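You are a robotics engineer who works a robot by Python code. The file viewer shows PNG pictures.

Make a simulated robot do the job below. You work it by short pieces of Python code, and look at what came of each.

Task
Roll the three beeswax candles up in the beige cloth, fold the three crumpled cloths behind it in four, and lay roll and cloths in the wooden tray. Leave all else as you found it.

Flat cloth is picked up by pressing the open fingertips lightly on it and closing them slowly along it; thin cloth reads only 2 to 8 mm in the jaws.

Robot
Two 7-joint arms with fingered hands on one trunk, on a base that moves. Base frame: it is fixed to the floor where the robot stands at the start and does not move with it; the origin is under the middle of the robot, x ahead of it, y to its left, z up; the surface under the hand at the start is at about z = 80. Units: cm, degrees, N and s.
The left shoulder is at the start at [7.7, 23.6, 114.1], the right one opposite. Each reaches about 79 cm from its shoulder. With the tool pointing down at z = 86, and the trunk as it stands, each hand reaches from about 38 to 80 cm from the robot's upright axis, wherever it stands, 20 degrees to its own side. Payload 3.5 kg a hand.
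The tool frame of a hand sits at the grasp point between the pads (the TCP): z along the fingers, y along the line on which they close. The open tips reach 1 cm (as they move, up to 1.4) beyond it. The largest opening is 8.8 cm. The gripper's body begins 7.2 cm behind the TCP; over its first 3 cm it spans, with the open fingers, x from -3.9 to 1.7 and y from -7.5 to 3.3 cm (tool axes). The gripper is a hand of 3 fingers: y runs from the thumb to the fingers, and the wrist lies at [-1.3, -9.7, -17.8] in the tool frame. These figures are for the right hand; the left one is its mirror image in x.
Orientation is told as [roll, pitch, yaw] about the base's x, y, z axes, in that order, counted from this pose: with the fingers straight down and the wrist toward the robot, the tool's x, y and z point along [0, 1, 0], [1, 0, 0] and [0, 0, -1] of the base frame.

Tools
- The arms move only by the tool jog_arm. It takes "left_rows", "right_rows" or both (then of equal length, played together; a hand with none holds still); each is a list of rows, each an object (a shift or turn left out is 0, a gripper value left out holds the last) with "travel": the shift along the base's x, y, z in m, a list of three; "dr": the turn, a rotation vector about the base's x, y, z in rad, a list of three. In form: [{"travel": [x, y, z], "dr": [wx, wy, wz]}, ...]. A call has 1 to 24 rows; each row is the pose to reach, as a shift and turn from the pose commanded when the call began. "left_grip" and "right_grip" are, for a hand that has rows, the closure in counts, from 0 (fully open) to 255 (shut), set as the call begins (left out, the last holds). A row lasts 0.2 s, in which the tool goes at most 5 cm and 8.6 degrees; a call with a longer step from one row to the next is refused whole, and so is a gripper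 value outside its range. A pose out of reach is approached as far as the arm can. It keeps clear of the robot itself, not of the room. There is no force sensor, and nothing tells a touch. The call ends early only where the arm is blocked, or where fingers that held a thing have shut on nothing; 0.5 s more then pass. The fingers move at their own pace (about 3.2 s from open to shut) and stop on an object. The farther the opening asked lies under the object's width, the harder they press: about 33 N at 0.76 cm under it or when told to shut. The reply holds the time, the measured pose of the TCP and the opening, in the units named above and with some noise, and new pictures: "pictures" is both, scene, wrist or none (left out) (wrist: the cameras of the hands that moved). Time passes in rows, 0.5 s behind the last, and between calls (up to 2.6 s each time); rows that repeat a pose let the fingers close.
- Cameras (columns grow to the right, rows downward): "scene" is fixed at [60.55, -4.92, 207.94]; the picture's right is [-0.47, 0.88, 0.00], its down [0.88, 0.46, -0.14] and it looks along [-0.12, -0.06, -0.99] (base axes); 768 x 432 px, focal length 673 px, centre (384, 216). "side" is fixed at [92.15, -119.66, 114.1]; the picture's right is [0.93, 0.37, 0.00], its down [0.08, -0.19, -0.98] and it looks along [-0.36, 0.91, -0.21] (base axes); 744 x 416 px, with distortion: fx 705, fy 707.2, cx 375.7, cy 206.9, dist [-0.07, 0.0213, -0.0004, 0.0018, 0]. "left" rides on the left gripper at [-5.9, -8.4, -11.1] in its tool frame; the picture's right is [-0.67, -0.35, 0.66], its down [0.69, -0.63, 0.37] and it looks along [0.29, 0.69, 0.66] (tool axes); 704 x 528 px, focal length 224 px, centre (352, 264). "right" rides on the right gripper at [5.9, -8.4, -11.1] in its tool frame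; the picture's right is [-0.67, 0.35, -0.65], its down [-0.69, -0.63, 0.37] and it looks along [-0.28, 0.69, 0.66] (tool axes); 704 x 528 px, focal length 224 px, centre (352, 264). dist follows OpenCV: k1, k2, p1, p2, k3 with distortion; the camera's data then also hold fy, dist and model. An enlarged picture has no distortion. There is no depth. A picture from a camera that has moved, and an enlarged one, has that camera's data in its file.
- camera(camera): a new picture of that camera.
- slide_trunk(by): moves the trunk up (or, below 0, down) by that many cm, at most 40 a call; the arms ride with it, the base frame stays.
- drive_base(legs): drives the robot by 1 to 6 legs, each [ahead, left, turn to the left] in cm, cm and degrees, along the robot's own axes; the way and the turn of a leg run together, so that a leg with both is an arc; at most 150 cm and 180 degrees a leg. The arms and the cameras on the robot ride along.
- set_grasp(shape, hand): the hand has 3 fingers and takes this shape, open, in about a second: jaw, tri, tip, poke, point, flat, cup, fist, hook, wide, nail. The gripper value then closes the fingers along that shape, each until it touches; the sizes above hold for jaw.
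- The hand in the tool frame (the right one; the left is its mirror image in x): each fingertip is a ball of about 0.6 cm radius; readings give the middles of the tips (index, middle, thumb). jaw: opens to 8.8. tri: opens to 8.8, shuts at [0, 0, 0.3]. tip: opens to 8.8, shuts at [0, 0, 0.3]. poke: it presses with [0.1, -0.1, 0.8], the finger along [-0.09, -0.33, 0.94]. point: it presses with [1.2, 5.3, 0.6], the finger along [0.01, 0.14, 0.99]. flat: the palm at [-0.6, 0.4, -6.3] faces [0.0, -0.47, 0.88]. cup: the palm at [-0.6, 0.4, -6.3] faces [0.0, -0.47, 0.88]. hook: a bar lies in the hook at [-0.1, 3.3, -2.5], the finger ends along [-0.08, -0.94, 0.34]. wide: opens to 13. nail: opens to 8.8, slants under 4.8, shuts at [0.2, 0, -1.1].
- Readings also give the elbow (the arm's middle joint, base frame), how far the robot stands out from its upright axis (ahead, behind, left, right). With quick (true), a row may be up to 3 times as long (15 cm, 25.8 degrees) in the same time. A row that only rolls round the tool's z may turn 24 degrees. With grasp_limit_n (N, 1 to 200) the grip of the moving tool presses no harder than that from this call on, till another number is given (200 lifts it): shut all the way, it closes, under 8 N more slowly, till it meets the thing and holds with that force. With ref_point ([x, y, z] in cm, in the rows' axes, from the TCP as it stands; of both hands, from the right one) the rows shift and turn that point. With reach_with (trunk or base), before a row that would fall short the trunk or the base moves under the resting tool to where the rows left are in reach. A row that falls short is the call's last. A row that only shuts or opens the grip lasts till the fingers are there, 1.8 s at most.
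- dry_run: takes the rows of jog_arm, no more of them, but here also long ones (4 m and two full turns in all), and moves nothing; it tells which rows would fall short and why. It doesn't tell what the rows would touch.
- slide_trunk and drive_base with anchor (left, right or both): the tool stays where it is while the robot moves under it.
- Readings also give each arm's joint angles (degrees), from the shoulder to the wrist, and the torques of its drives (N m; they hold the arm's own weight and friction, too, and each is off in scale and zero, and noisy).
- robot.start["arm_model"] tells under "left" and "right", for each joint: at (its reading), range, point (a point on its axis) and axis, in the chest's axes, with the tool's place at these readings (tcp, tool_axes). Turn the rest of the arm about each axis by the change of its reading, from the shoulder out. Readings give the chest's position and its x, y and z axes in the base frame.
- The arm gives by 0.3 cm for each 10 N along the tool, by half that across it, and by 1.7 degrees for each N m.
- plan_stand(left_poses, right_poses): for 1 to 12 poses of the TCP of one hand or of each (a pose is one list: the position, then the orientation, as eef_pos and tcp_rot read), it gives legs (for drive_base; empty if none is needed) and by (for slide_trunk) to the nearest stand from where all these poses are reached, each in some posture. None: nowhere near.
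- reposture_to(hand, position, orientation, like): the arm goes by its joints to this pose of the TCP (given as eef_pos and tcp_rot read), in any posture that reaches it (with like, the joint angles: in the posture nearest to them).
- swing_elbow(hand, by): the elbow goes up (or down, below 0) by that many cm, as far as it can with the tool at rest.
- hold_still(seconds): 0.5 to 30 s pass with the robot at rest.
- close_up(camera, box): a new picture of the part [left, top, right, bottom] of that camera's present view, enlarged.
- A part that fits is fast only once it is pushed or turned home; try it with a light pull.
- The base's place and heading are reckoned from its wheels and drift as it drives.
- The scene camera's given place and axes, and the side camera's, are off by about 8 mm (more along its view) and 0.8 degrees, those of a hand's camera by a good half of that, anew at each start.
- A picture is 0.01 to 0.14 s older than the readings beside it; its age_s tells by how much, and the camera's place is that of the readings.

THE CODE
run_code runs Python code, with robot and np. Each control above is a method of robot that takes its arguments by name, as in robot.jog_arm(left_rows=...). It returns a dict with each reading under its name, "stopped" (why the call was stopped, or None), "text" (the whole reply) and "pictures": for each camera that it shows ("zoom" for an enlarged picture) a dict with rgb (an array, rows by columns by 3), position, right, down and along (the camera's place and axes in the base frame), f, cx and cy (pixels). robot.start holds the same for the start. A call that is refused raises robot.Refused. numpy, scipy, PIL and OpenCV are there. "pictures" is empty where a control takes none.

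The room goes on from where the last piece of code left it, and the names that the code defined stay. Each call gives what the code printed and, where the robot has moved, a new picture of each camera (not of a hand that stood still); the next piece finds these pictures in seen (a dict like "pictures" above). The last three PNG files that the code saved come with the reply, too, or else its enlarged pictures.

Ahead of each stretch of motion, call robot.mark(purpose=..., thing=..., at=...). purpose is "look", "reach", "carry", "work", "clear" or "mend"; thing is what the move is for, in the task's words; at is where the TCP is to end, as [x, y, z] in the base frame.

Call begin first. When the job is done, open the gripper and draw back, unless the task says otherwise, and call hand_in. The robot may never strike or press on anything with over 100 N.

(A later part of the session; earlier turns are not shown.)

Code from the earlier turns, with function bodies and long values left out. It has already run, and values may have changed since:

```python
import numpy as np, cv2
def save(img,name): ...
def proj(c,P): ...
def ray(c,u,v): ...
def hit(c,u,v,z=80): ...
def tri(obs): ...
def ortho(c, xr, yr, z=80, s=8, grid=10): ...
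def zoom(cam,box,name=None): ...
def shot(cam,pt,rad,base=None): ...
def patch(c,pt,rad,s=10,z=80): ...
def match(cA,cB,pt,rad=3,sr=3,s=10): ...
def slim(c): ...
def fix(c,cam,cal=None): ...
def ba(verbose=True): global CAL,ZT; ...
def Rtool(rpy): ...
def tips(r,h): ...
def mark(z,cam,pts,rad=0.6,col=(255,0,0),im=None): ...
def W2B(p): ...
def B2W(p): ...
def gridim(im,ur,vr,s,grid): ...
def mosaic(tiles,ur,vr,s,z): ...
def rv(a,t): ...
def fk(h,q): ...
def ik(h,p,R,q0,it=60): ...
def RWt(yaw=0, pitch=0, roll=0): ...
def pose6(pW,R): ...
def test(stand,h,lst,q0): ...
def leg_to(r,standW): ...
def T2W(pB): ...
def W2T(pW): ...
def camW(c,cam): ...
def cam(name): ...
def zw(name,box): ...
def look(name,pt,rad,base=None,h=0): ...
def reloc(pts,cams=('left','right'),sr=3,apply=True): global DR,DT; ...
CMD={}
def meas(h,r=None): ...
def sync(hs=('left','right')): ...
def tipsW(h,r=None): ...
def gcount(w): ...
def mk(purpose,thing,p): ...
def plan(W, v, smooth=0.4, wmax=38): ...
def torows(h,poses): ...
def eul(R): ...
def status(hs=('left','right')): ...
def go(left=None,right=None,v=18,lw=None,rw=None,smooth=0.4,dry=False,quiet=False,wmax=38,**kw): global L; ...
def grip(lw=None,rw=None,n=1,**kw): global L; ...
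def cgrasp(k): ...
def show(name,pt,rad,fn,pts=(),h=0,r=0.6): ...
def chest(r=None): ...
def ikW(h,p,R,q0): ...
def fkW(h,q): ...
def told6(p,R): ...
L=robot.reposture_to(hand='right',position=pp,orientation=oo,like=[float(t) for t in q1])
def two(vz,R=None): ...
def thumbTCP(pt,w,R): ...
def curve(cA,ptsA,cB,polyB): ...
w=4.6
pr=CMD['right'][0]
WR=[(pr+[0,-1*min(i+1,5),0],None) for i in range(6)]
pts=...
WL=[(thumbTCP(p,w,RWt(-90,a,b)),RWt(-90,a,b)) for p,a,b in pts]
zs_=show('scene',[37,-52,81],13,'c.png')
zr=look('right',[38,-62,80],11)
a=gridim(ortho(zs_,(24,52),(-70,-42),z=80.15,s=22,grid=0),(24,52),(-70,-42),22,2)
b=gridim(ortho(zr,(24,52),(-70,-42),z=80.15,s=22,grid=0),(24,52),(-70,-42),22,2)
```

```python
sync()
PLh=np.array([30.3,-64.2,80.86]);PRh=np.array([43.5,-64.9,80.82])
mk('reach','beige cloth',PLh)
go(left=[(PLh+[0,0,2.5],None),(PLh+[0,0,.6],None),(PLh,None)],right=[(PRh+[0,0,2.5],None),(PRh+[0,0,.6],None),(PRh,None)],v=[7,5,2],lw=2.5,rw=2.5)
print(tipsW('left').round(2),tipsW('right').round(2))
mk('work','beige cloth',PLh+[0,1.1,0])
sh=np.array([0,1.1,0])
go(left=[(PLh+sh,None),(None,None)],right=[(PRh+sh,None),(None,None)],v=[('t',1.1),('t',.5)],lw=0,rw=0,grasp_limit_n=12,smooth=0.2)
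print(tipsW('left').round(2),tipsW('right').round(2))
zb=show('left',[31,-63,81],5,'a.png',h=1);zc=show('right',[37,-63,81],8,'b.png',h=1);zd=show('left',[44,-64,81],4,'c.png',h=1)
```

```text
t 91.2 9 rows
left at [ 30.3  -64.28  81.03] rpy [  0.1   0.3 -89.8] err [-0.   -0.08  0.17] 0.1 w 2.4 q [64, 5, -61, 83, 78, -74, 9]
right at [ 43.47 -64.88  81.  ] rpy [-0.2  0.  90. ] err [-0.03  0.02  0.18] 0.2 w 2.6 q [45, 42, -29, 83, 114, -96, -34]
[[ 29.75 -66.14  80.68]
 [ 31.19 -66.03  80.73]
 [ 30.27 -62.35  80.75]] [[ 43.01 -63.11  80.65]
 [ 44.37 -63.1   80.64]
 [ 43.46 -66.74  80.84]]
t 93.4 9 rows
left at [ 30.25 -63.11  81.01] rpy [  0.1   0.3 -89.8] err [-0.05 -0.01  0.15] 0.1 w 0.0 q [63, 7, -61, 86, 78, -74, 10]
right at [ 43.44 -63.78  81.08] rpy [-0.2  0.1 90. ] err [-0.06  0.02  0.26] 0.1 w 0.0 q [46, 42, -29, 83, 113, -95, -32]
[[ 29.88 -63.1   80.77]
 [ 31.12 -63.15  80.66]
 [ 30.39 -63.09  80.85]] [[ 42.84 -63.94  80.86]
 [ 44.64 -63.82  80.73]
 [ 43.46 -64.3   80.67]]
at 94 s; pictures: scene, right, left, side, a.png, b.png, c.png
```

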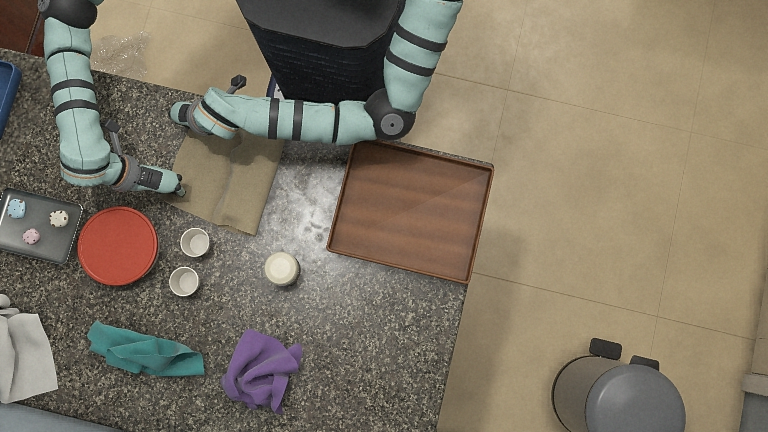

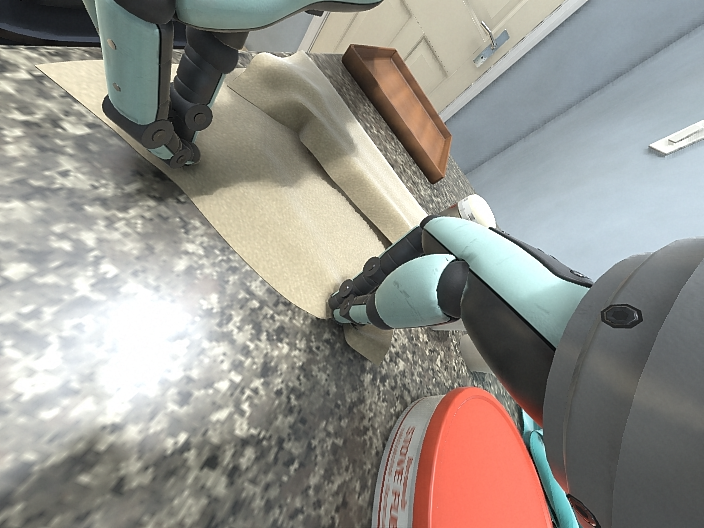

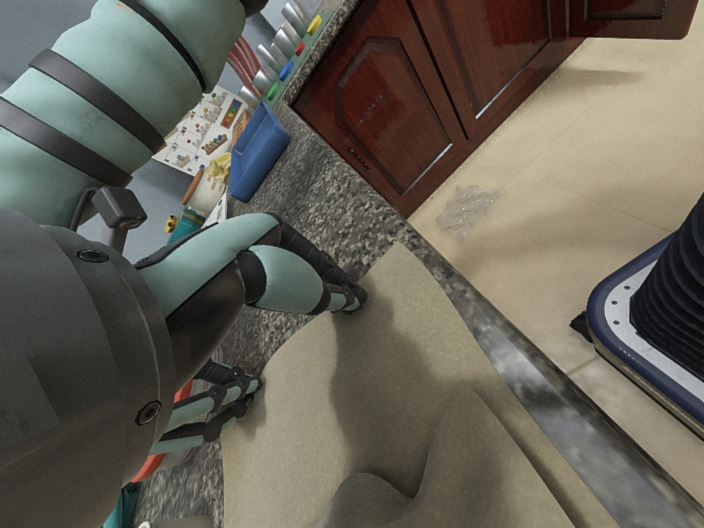

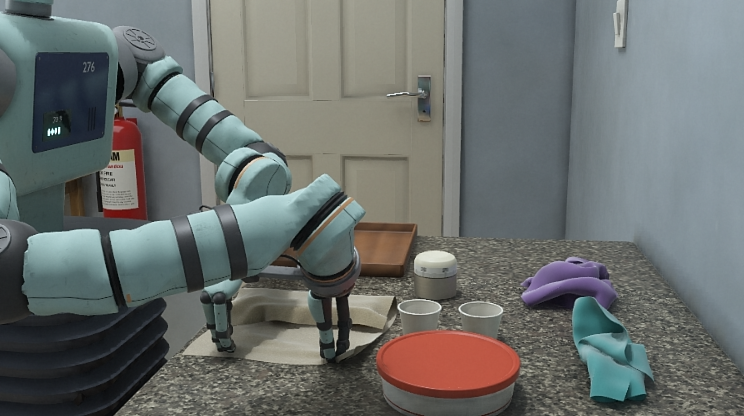

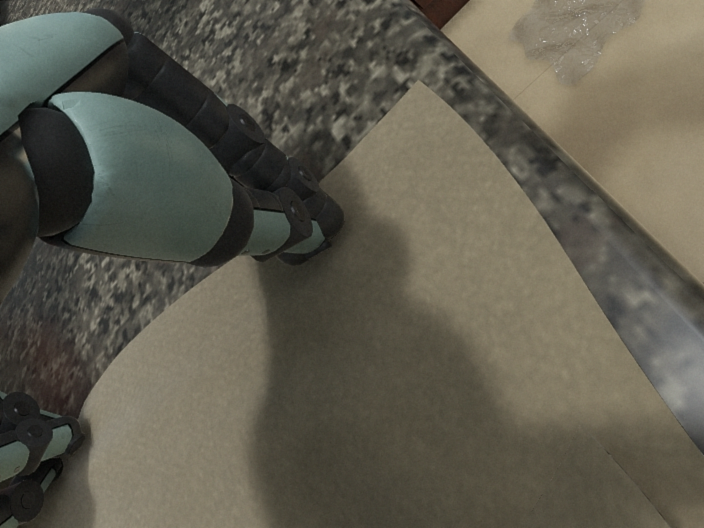

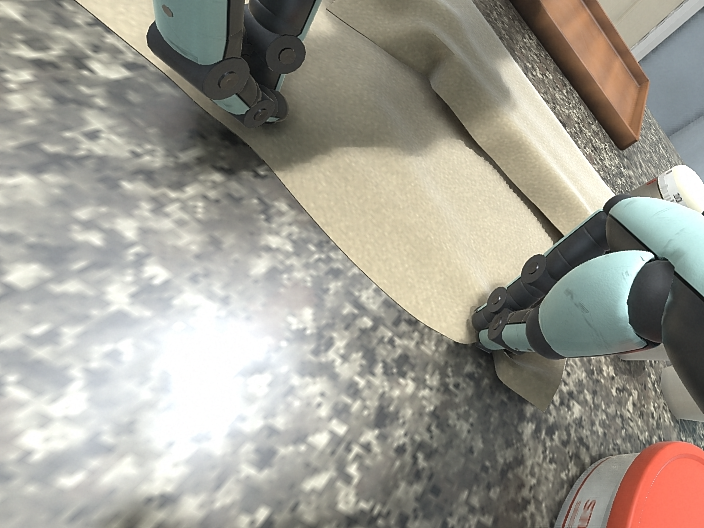

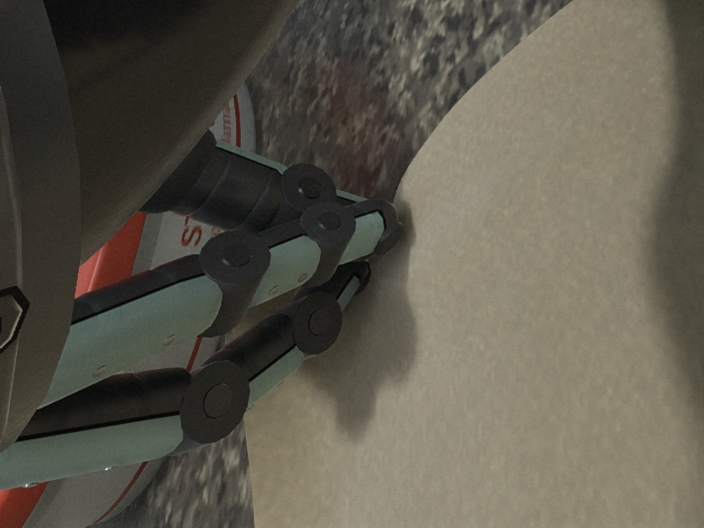

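```python
pl=CMD['left'][0];pr=CMD['right'][0]
go(left=[(pl+[0,.2,1.5],None),(pl+[0,1,4],None)],right=[(pr+[0,.2,1.5],None),(pr+[0,1,4],None)],v=4)
print(L['left_fingertips'],L['right_fingertips'])
za=show('side',[37,-60,83],11,'a.png',h=4);zc=show('right',[37,-61,82],8,'b.png',h=2);zd=show('left',[38,-62,82],8,'c.png',h=2)
```

```text
t 98.4 8 rows
left at [ 30.31 -62.15  84.9 ] rpy [  0.1   0.3 -89.8] err [ 0.01 -0.05  0.04] 0.1 w 0.0 q [66, 10, -59, 92, 82, -79, 15]
right at [ 43.49 -62.85  84.81] rpy [-0.1  0.2 90. ] err [-0.01 -0.05 -0.01] 0.0 w 0.0 q [49, 43, -29, 87, 116, -98, -26]
[[-0.67, 0.13, 0.36], [1.11, 0.34, 0.43], [0.21, -0.2, 0.14]] [[0.68, -0.23, 0.11], [-1.2, -0.04, 0.35], [-0.08, -0.27, 0.25]]
at 98 s; pictures: scene, right, left, side, a.png, b.png, c.png
```

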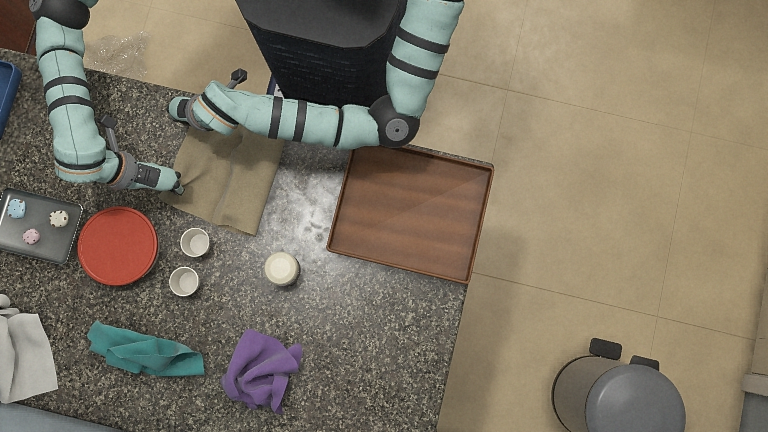

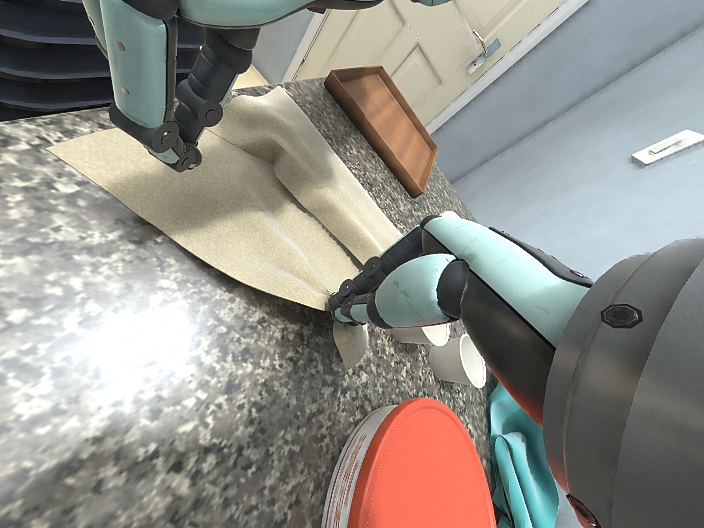

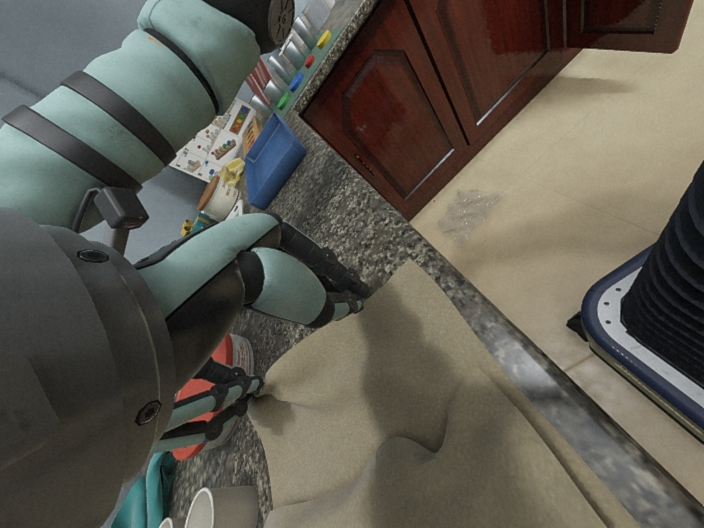

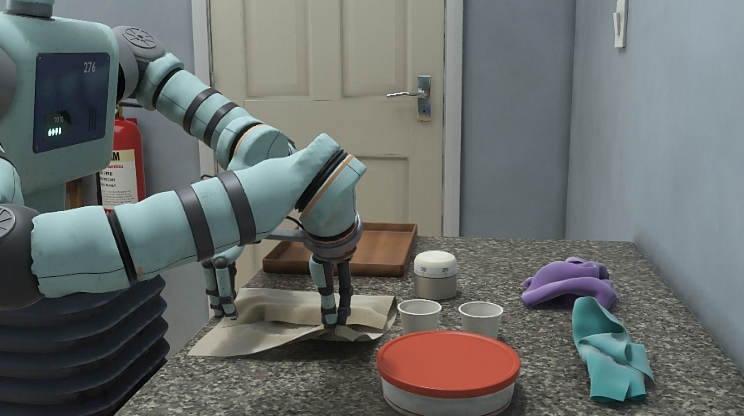

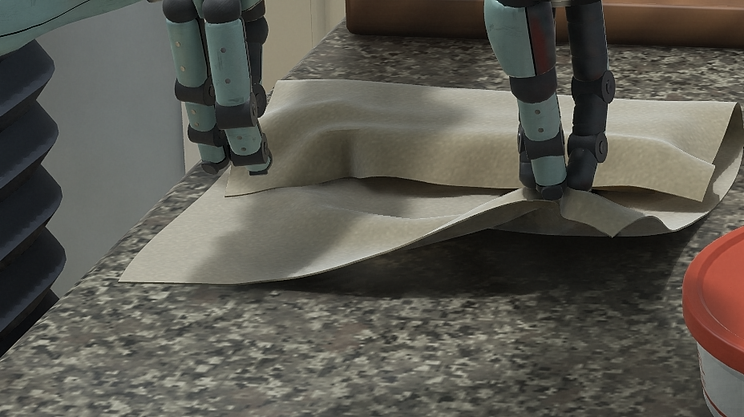

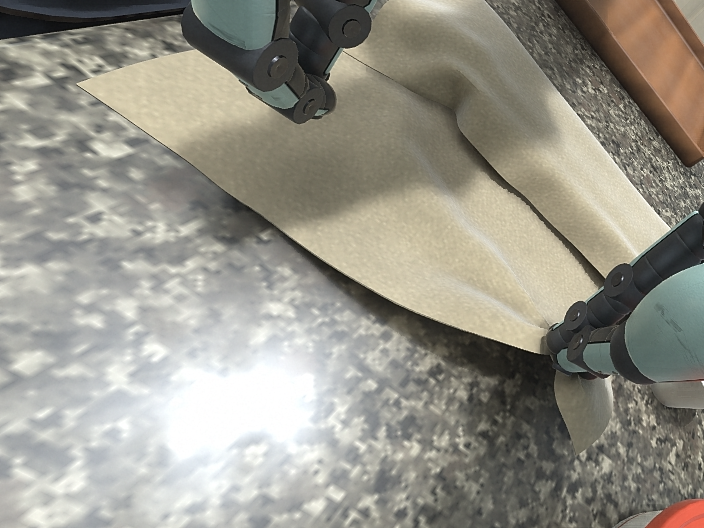

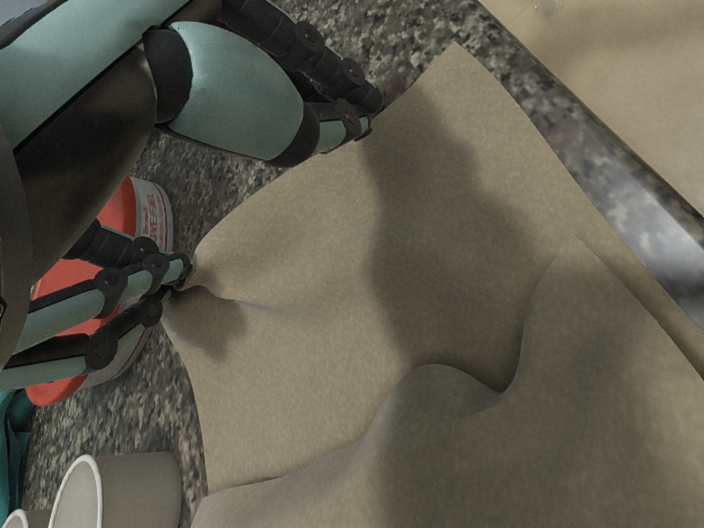

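```python
pl=CMD['left'][0];pr=CMD['right'][0]
mk('mend','beige cloth',[31,-65,86])
go(left=[(np.array([30.5,-64,86]),RWt(-90,8)),(np.array([30.5,-66,86]),RWt(-90,20))],right=[(np.array([43.5,-62.5,87]),None),(np.array([43.7,-61.3,89.2]),None)],v=4,lw=4)
za=show('side',[37,-60,83],11,'a.png',h=4);zc=show('right',[34,-61,83],8,'b.png',h=3);zd=show('left',[34,-62,82],8,'c.png',h=2)
```

```text
t 100.3 8 rows
left at [ 30.43 -66.05  86.04] rpy [ -0.3  19.8 -90.4] err [-0.07 -0.05  0.04] 0.4 w 3.95 q [84, -4, -65, 68, 96, -92, 21]
right at [ 43.72 -61.36  89.18] rpy [-0.1  0.2 90. ] err [ 0.02 -0.06 -0.02] 0.0 w 0.0 q [54, 45, -31, 89, 120, -100, -19]
at 101 s; pictures: scene, right, left, side, a.png, b.png, c.png
```

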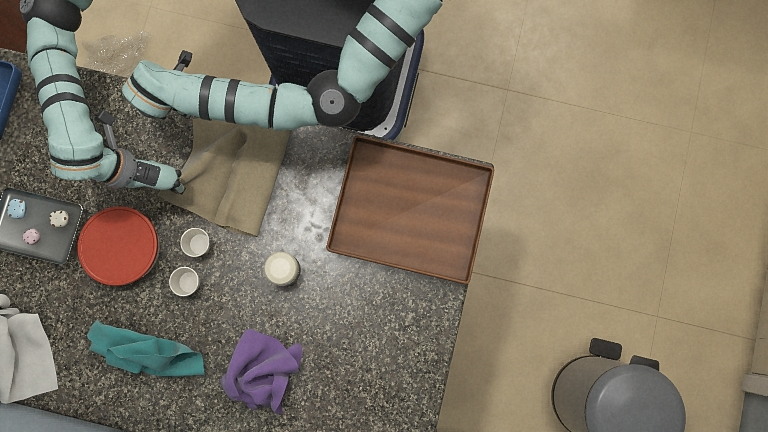

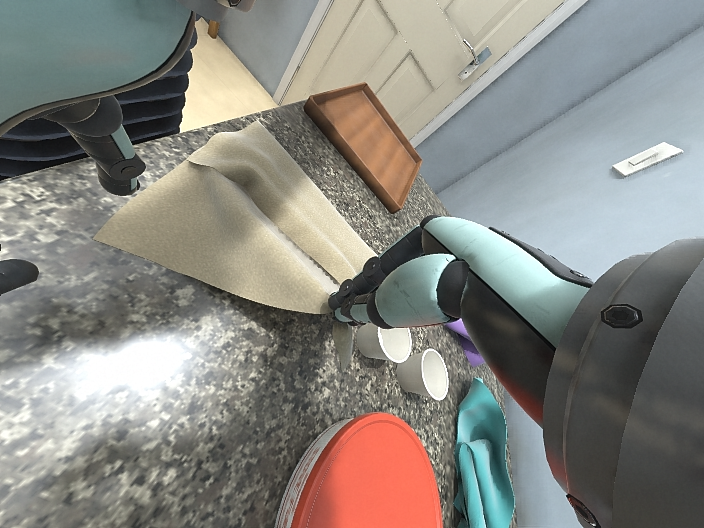

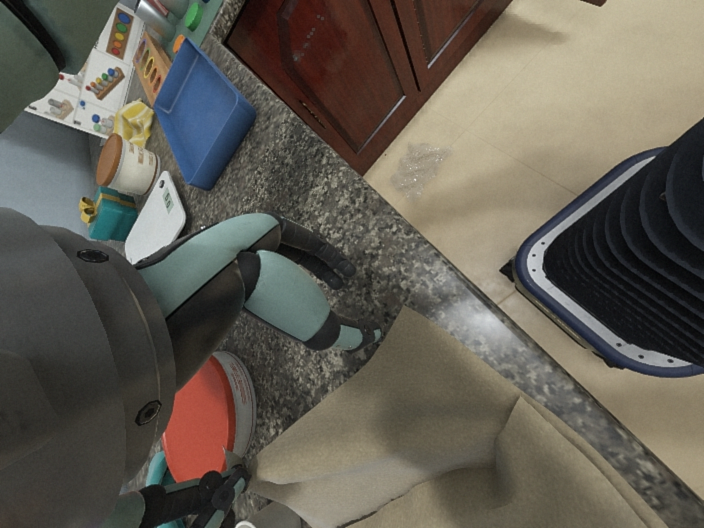

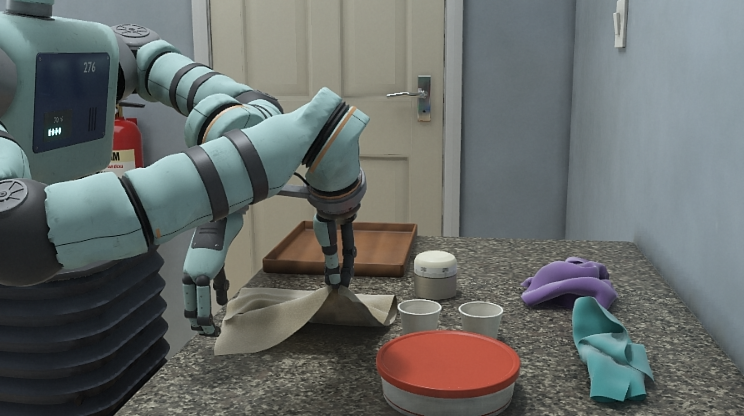

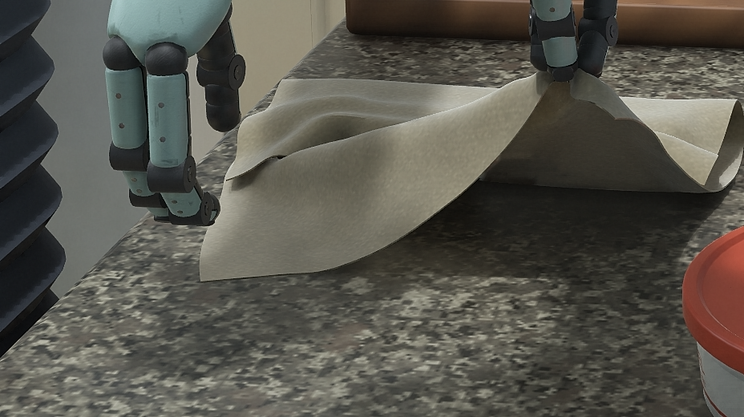

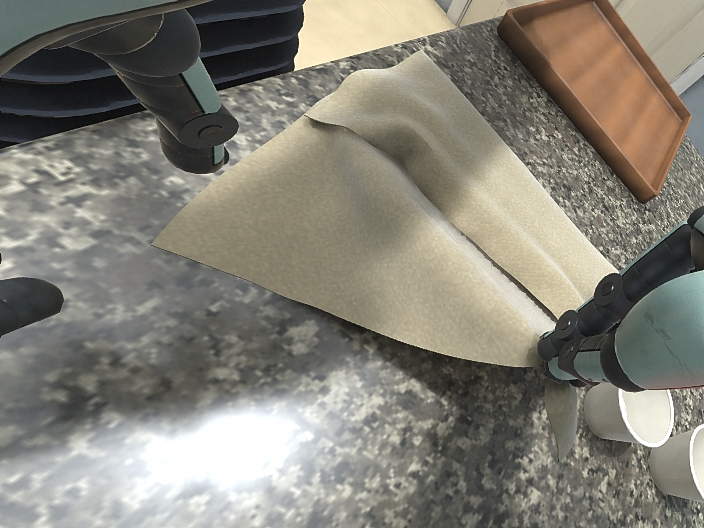

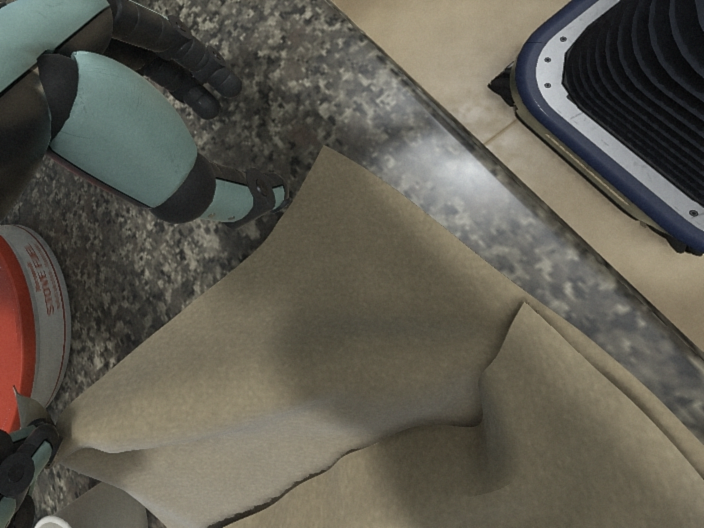

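```python
print(tri([(za,200,281),(zc,151,244),(zd,324,146)]))
curve(za,[(265,276),(325,270),(380,249),(440,212)],zd,[(324,146),(295,197),(262,243),(215,283),(150,335),(100,378),(65,410)])
print([hit(zd,*q,80.15).round(2) for q in((370,172),(430,218),(500,275),(600,350))])
save(gridim(ortho(zd,(24,44),(-70,-48),z=80.15,s=30,grid=0),(24,44),(-70,-48),30,2),'a.png')
r=go(left=[(np.array([30.5,-64,85]),RWt(-30)),(np.array([31,-62.5,83]),RWt(-10)),(np.array([31,-62.5,81]),None)],dry=True)
```

```text
(array([ 29.57121266, -64.55642657,  80.08011873]), [0.13, 0.17, 0.2])
(265, 276) [ 31.8  -63.66  80.07] [0.02, 0.02]
(325, 270) [ 34.1  -63.03  80.18] [0.01, 0.01]
(380, 249) [ 36.3  -62.6   81.02] [0.01, 0.01]
(440, 212) [ 38.75 -62.44  82.64] [0.02, 0.02]
[array([ 28.72, -62.06,  80.15]), array([ 28.03, -59.09,  80.15]), array([ 27.45, -56.1 ,  80.15]), array([ 26.62, -52.76,  80.15])]
14 rows; every row is in reach
left fingertips at the last pose, as now bent (base frame): [[47.9, -53.8, 80.7], [47.8, -52.3, 80.7], [42.6, -53.6, 80.7]]
at 101 s; pictures: scene, side, a.png
```

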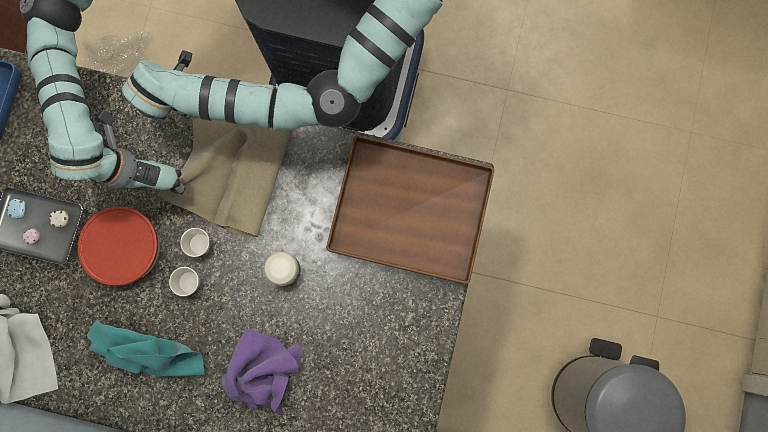

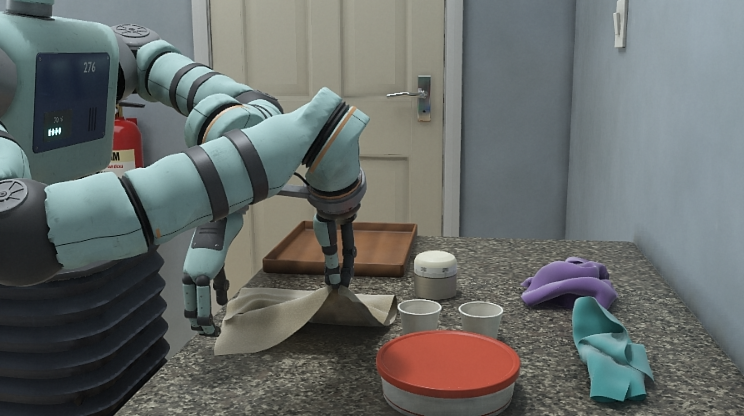

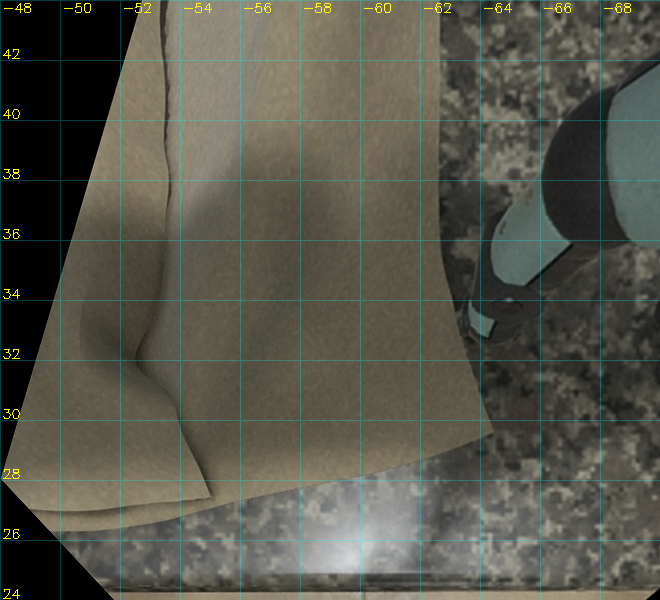

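```python
sync(['left'])
PLh=np.array([31.9,-62.15,80.85]);Rp=RWt(12)
WL=[(np.array([30.8,-64,86]),RWt(-35,5)),(PLh+[0,0,3],Rp),(PLh+[0,0,.7],None),(PLh,None)]
r=go(left=WL,v=[8,8,5,2],dry=True)
assert 'every row' in r['text']
mk('mend','beige cloth',PLh)
go(left=WL,v=[8,8,5,2],lw=3.4)
print(tipsW('left').round(2))
sh=Rp[:,1]*0.8
go(left=[(PLh+sh,None),(None,None)],v=[('t',1.3),('t',.5)],lw=0,grasp_limit_n=12,smooth=0.2)
print(L['left_fingertips'])
za=show('side',[34,-61,82],7,'a.png',h=4);zc=show('right',[33,-61,82],6,'b.png',h=2);zd=show('left',[33,-62,81],5,'c.png',h=2)
```

```text
20 rows; every row is in reach
left fingertips at the last pose, as now bent (base frame): [[48.7, -52.2, 80.5], [48.0, -50.8, 80.5], [43.7, -54.0, 80.5]]
t 105.3 20 rows
left at [ 31.96 -62.15  81.02] rpy [ 0.1  0.1 12.1] err [ 0.06 -0.    0.17] 0.2 w 3.48 q [90, -4, -90, 80, 83, -114, 158]
[[ 34.3  -62.09  80.72]
 [ 33.91 -60.72  80.73]
 [ 29.66 -62.64  80.89]]
t 109.4 10 rows
left at [ 32.77 -61.98  81.11] rpy [ 0.2  0.1 12.1] err [0.08 0.01 0.26] 0.3 w 0.0 q [90, -4, -89, 79, 82, -113, 156]
[[-0.2, 0.49, 0.34], [0.91, 0.13, 0.42], [0.01, -0.54, 0.43]]
at 110 s; pictures: scene, left, side, a.png, b.png, c.png
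```

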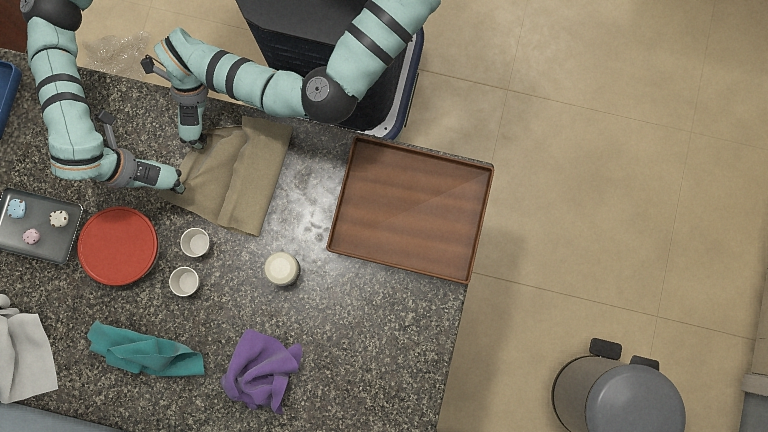

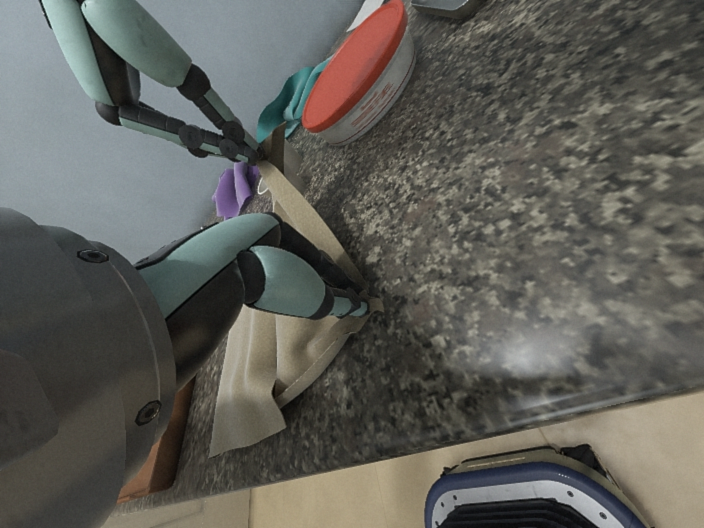

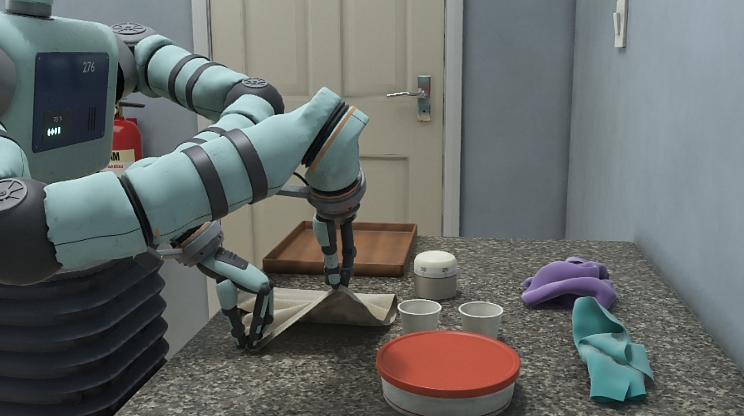

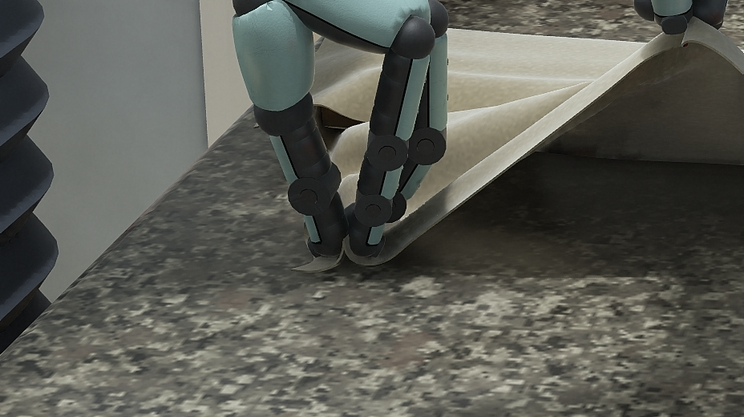

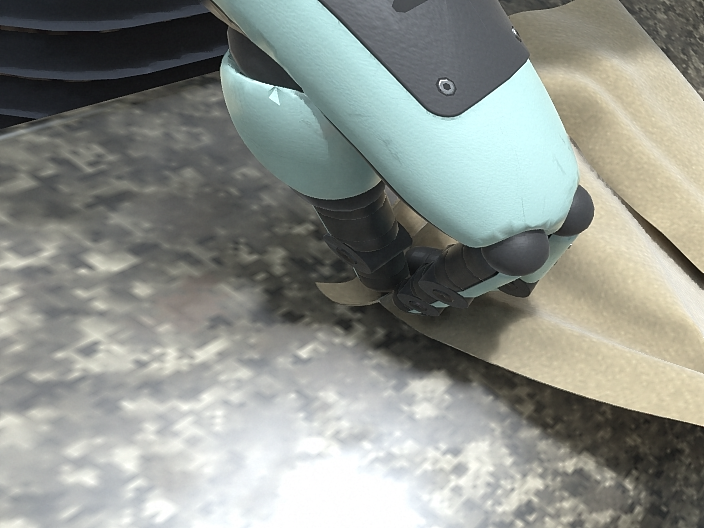

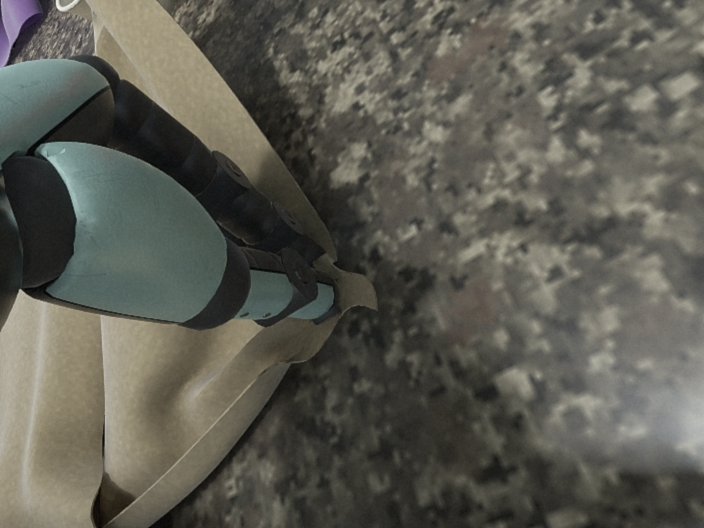

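```python
mk('work','beige cloth',[30.3,-46,85])
WL=[(np.array([31.5,-61.7,84.5]),RWt(8)),(np.array([30.4,-59.5,89]),RWt(4,0,-5)),(np.array([30.3,-55,91]),RWt(0,0,-10)),(np.array([30.3,-50.5,90.3]),RWt(0,0,-16)),(np.array([30.3,-47,88]),RWt(0,0,-22)),(np.array([30.3,-45.3,85.5]),RWt(0,0,-26))]
WR=[(np.array([43.7,-61.3,89.2]),None),(np.array([43.7,-60,90.2]),RWt(90,4)),(np.array([43.7,-55,92.2]),RWt(90,10)),(np.array([43.7,-50.2,91.4]),RWt(90,16)),(np.array([43.7,-46.2,88.7]),RWt(90,22)),(np.array([43.7,-44.2,85.7]),RWt(90,26))]
r=go(left=WL,right=WR,v=7,dry=True)
assert 'every row' in r['text']
go(left=WL,right=WR,v=7)
za=show('side',[37,-49,83],11,'a.png',h=4);zd=show('left',[35,-49,82],8,'b.png',h=2);zs_=show('scene',[37,-48,81],13,'c.png')
```

```text
22 rows; every row is in reach
left fingertips at the last pose, as now bent (base frame): [[41.2, -37.1, 85.2], [40.5, -36.2, 84.7], [40.0, -37.1, 85.1]]
right fingertips at the last pose, as now bent (base frame): [[52.7, -33.1, 85.6], [54.4, -32.6, 85.3], [53.5, -33.1, 85.6]]
t 116.0 22 rows
left at [ 30.39 -45.31  85.49] rpy [-25.8   0.    0.1] err [ 0.09 -0.01 -0.01] 0.2 w 0.0 q [71, 45, -84, 134, 46, -91, 148]
right at [ 43.74 -44.23  85.73] rpy [ 0. 26. 90.] err [ 0.04 -0.03  0.03] 0.0 w 0.0 q [77, 17, -56, 69, 103, -105, 4]
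at 116 s; pictures: scene, right, left, side, a.png, b.png, c.png
```

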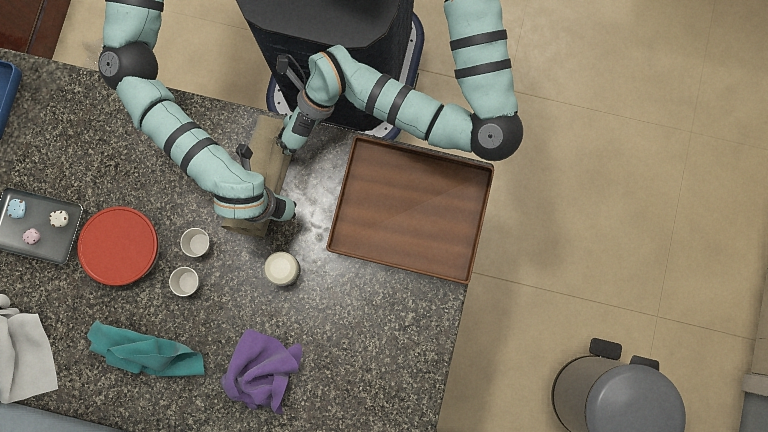

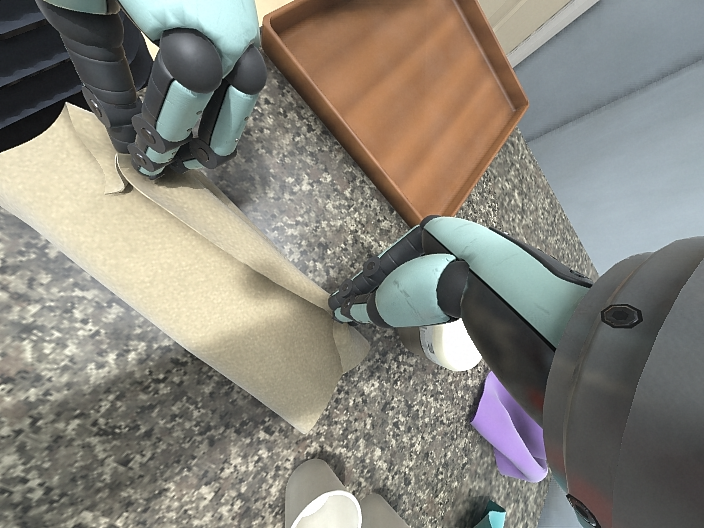

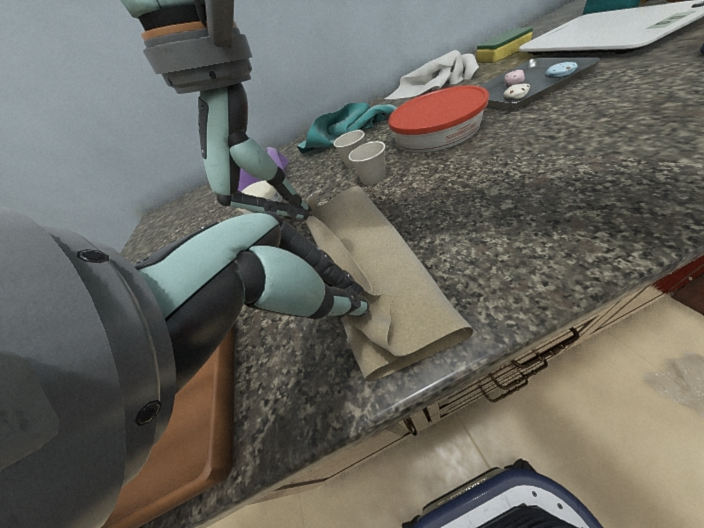

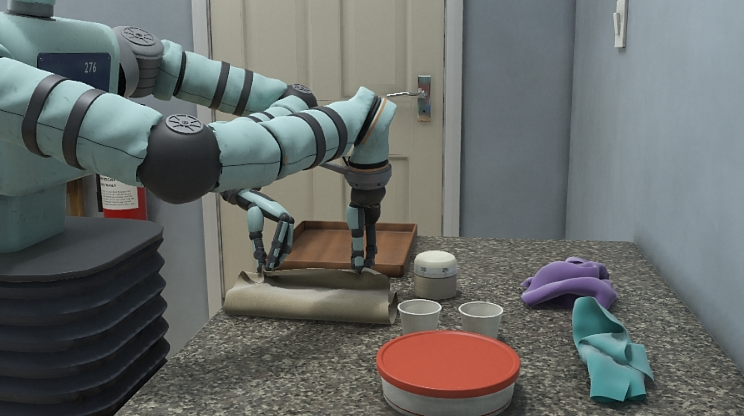

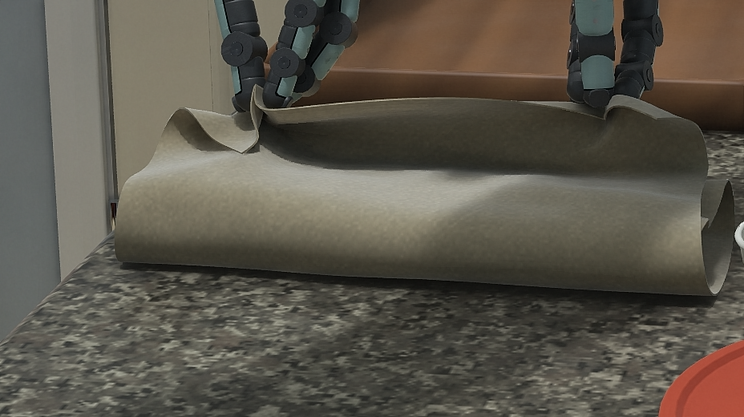

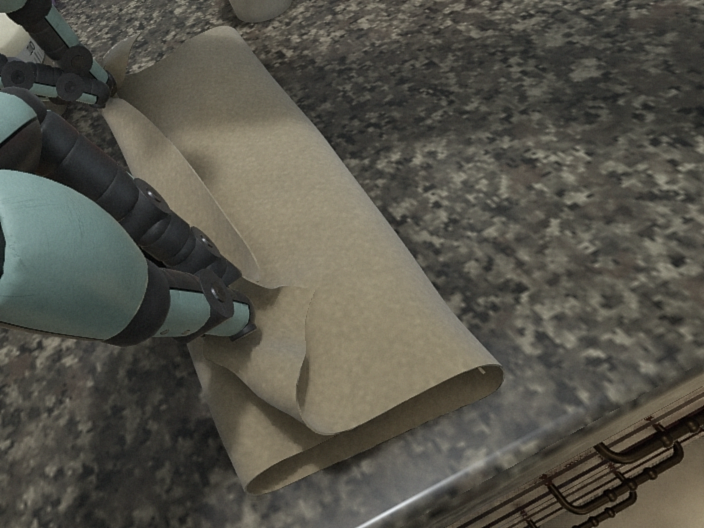

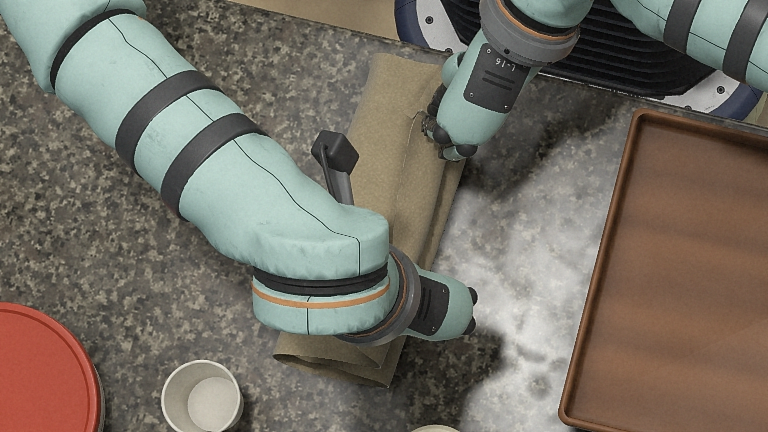

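```python
WL=[(np.array([30.1,-44.2,84.8]),RWt(0,0,-42)),(np.array([30.0,-43.2,83.6]),RWt(0,0,-58))]
WR=[(np.array([43.8,-43.1,84.9]),RWt(90,42)),(np.array([43.9,-42.2,83.6]),RWt(90,58))]
r=go(left=WL,right=WR,v=3,dry=True)
for h,w_ in(('left',WL),('right',WR)):
    q,e,pts=ikW(h,*w_[-1],L[h+'_joint angles']);print(h,q.round(),e,pts[3].round(),pts[5].round())
if 'every row' in r['text']:
    mk('work','beige cloth',WL[-1][0])
    go(left=WL,right=WR,v=3,wmax=25)
    za=show('side',[37,-49,83],11,'a.png',h=4);zd=show('left',[35,-47,82],8,'b.png',h=2);zr=show('right',[37,-47,82],11,'c.png')
```

```text
7 rows; right hand would fall short: row 7 (row 7: the arm is stretched; short by 0.4 cm and 3.0 degrees; the last pose is in reach with the trunk moved by -10.0 cm; with reach_with the robot looks for a place from which the rows are in reach)
left fingertips at the last pose, as now bent (base frame): [[40.4, -35.2, 83.5], [39.9, -34.7, 82.6], [39.4, -35.3, 83.4]]
right fingertips at the last pose, as now bent (base frame): [[52.4, -31.1, 83.7], [54.2, -30.8, 83.4], [53.2, -31.1, 83.7]]
left [ 45.  57. -77. 129.  -6. -43. 155.] 0.0024199010320376207 [ 16.  -0. 100.] [ 20. -27.  92.]
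right [  94.  -16.  -71.   11.  101. -112.   -8.] 0.5848747667102613 [ 23. -50. 108.] [ 45. -33. 101.]
at 116 s; pictures: scene, side
```

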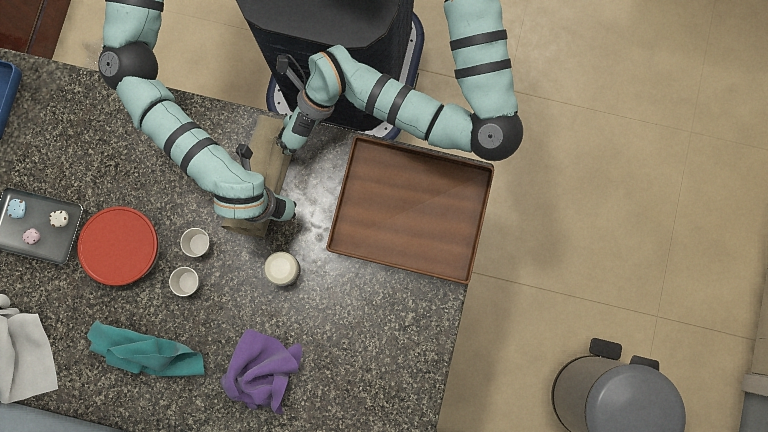

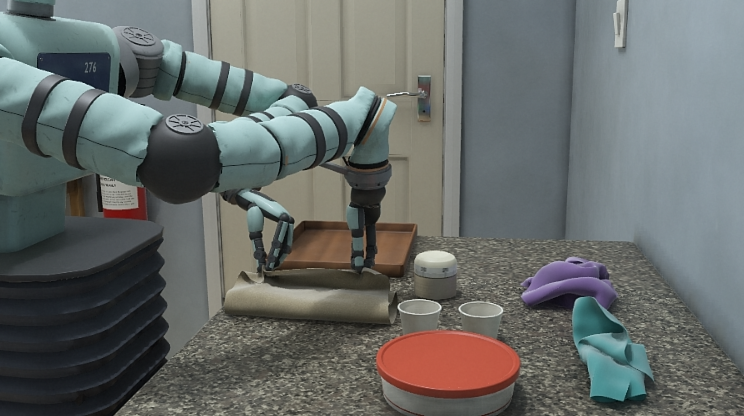

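```python
WR=[(np.array([43.8,-43.1,84.9]),RWt(90,41,-6)),(np.array([43.9,-42.2,83.6]),RWt(90,56,-12))]
r=go(left=WL,right=WR,v=3,dry=True)
if 'every row' in r['text']:
    mk('work','beige cloth',WL[-1][0])
    go(left=WL,right=WR,v=3,wmax=25)
    za=show('side',[37,-49,83],11,'a.png',h=4);zd=show('left',[35,-47,82],8,'b.png',h=2);zr=show('right',[37,-47,82],11,'c.png')
```

```text
7 rows; every row is in reach
left fingertips at the last pose, as now bent (base frame): [[40.4, -35.2, 83.5], [39.9, -34.7, 82.6], [39.4, -35.3, 83.4]]
right fingertips at the last pose, as now bent (base frame): [[52.5, -31.2, 83.6], [54.2, -30.5, 83.5], [53.3, -31.0, 83.7]]
t 118.4 9 rows
left at [ 30.1  -43.17  83.6 ] rpy [-58.    0.2  -0.2] err [0.1  0.03 0.  ] 0.3 w 0.0 q [40, 57, -72, 129, -2, -41, 148]
right at [ 43.89 -42.13  83.61] rpy [-11.5  56.1  90.3] err [-0.01  0.07  0.01] 0.3 w 0.0 q [88, -3, -73, 45, 97, -116, 4]
at 119 s; pictures: scene, right, left, side, a.png, b.png, c.png
```

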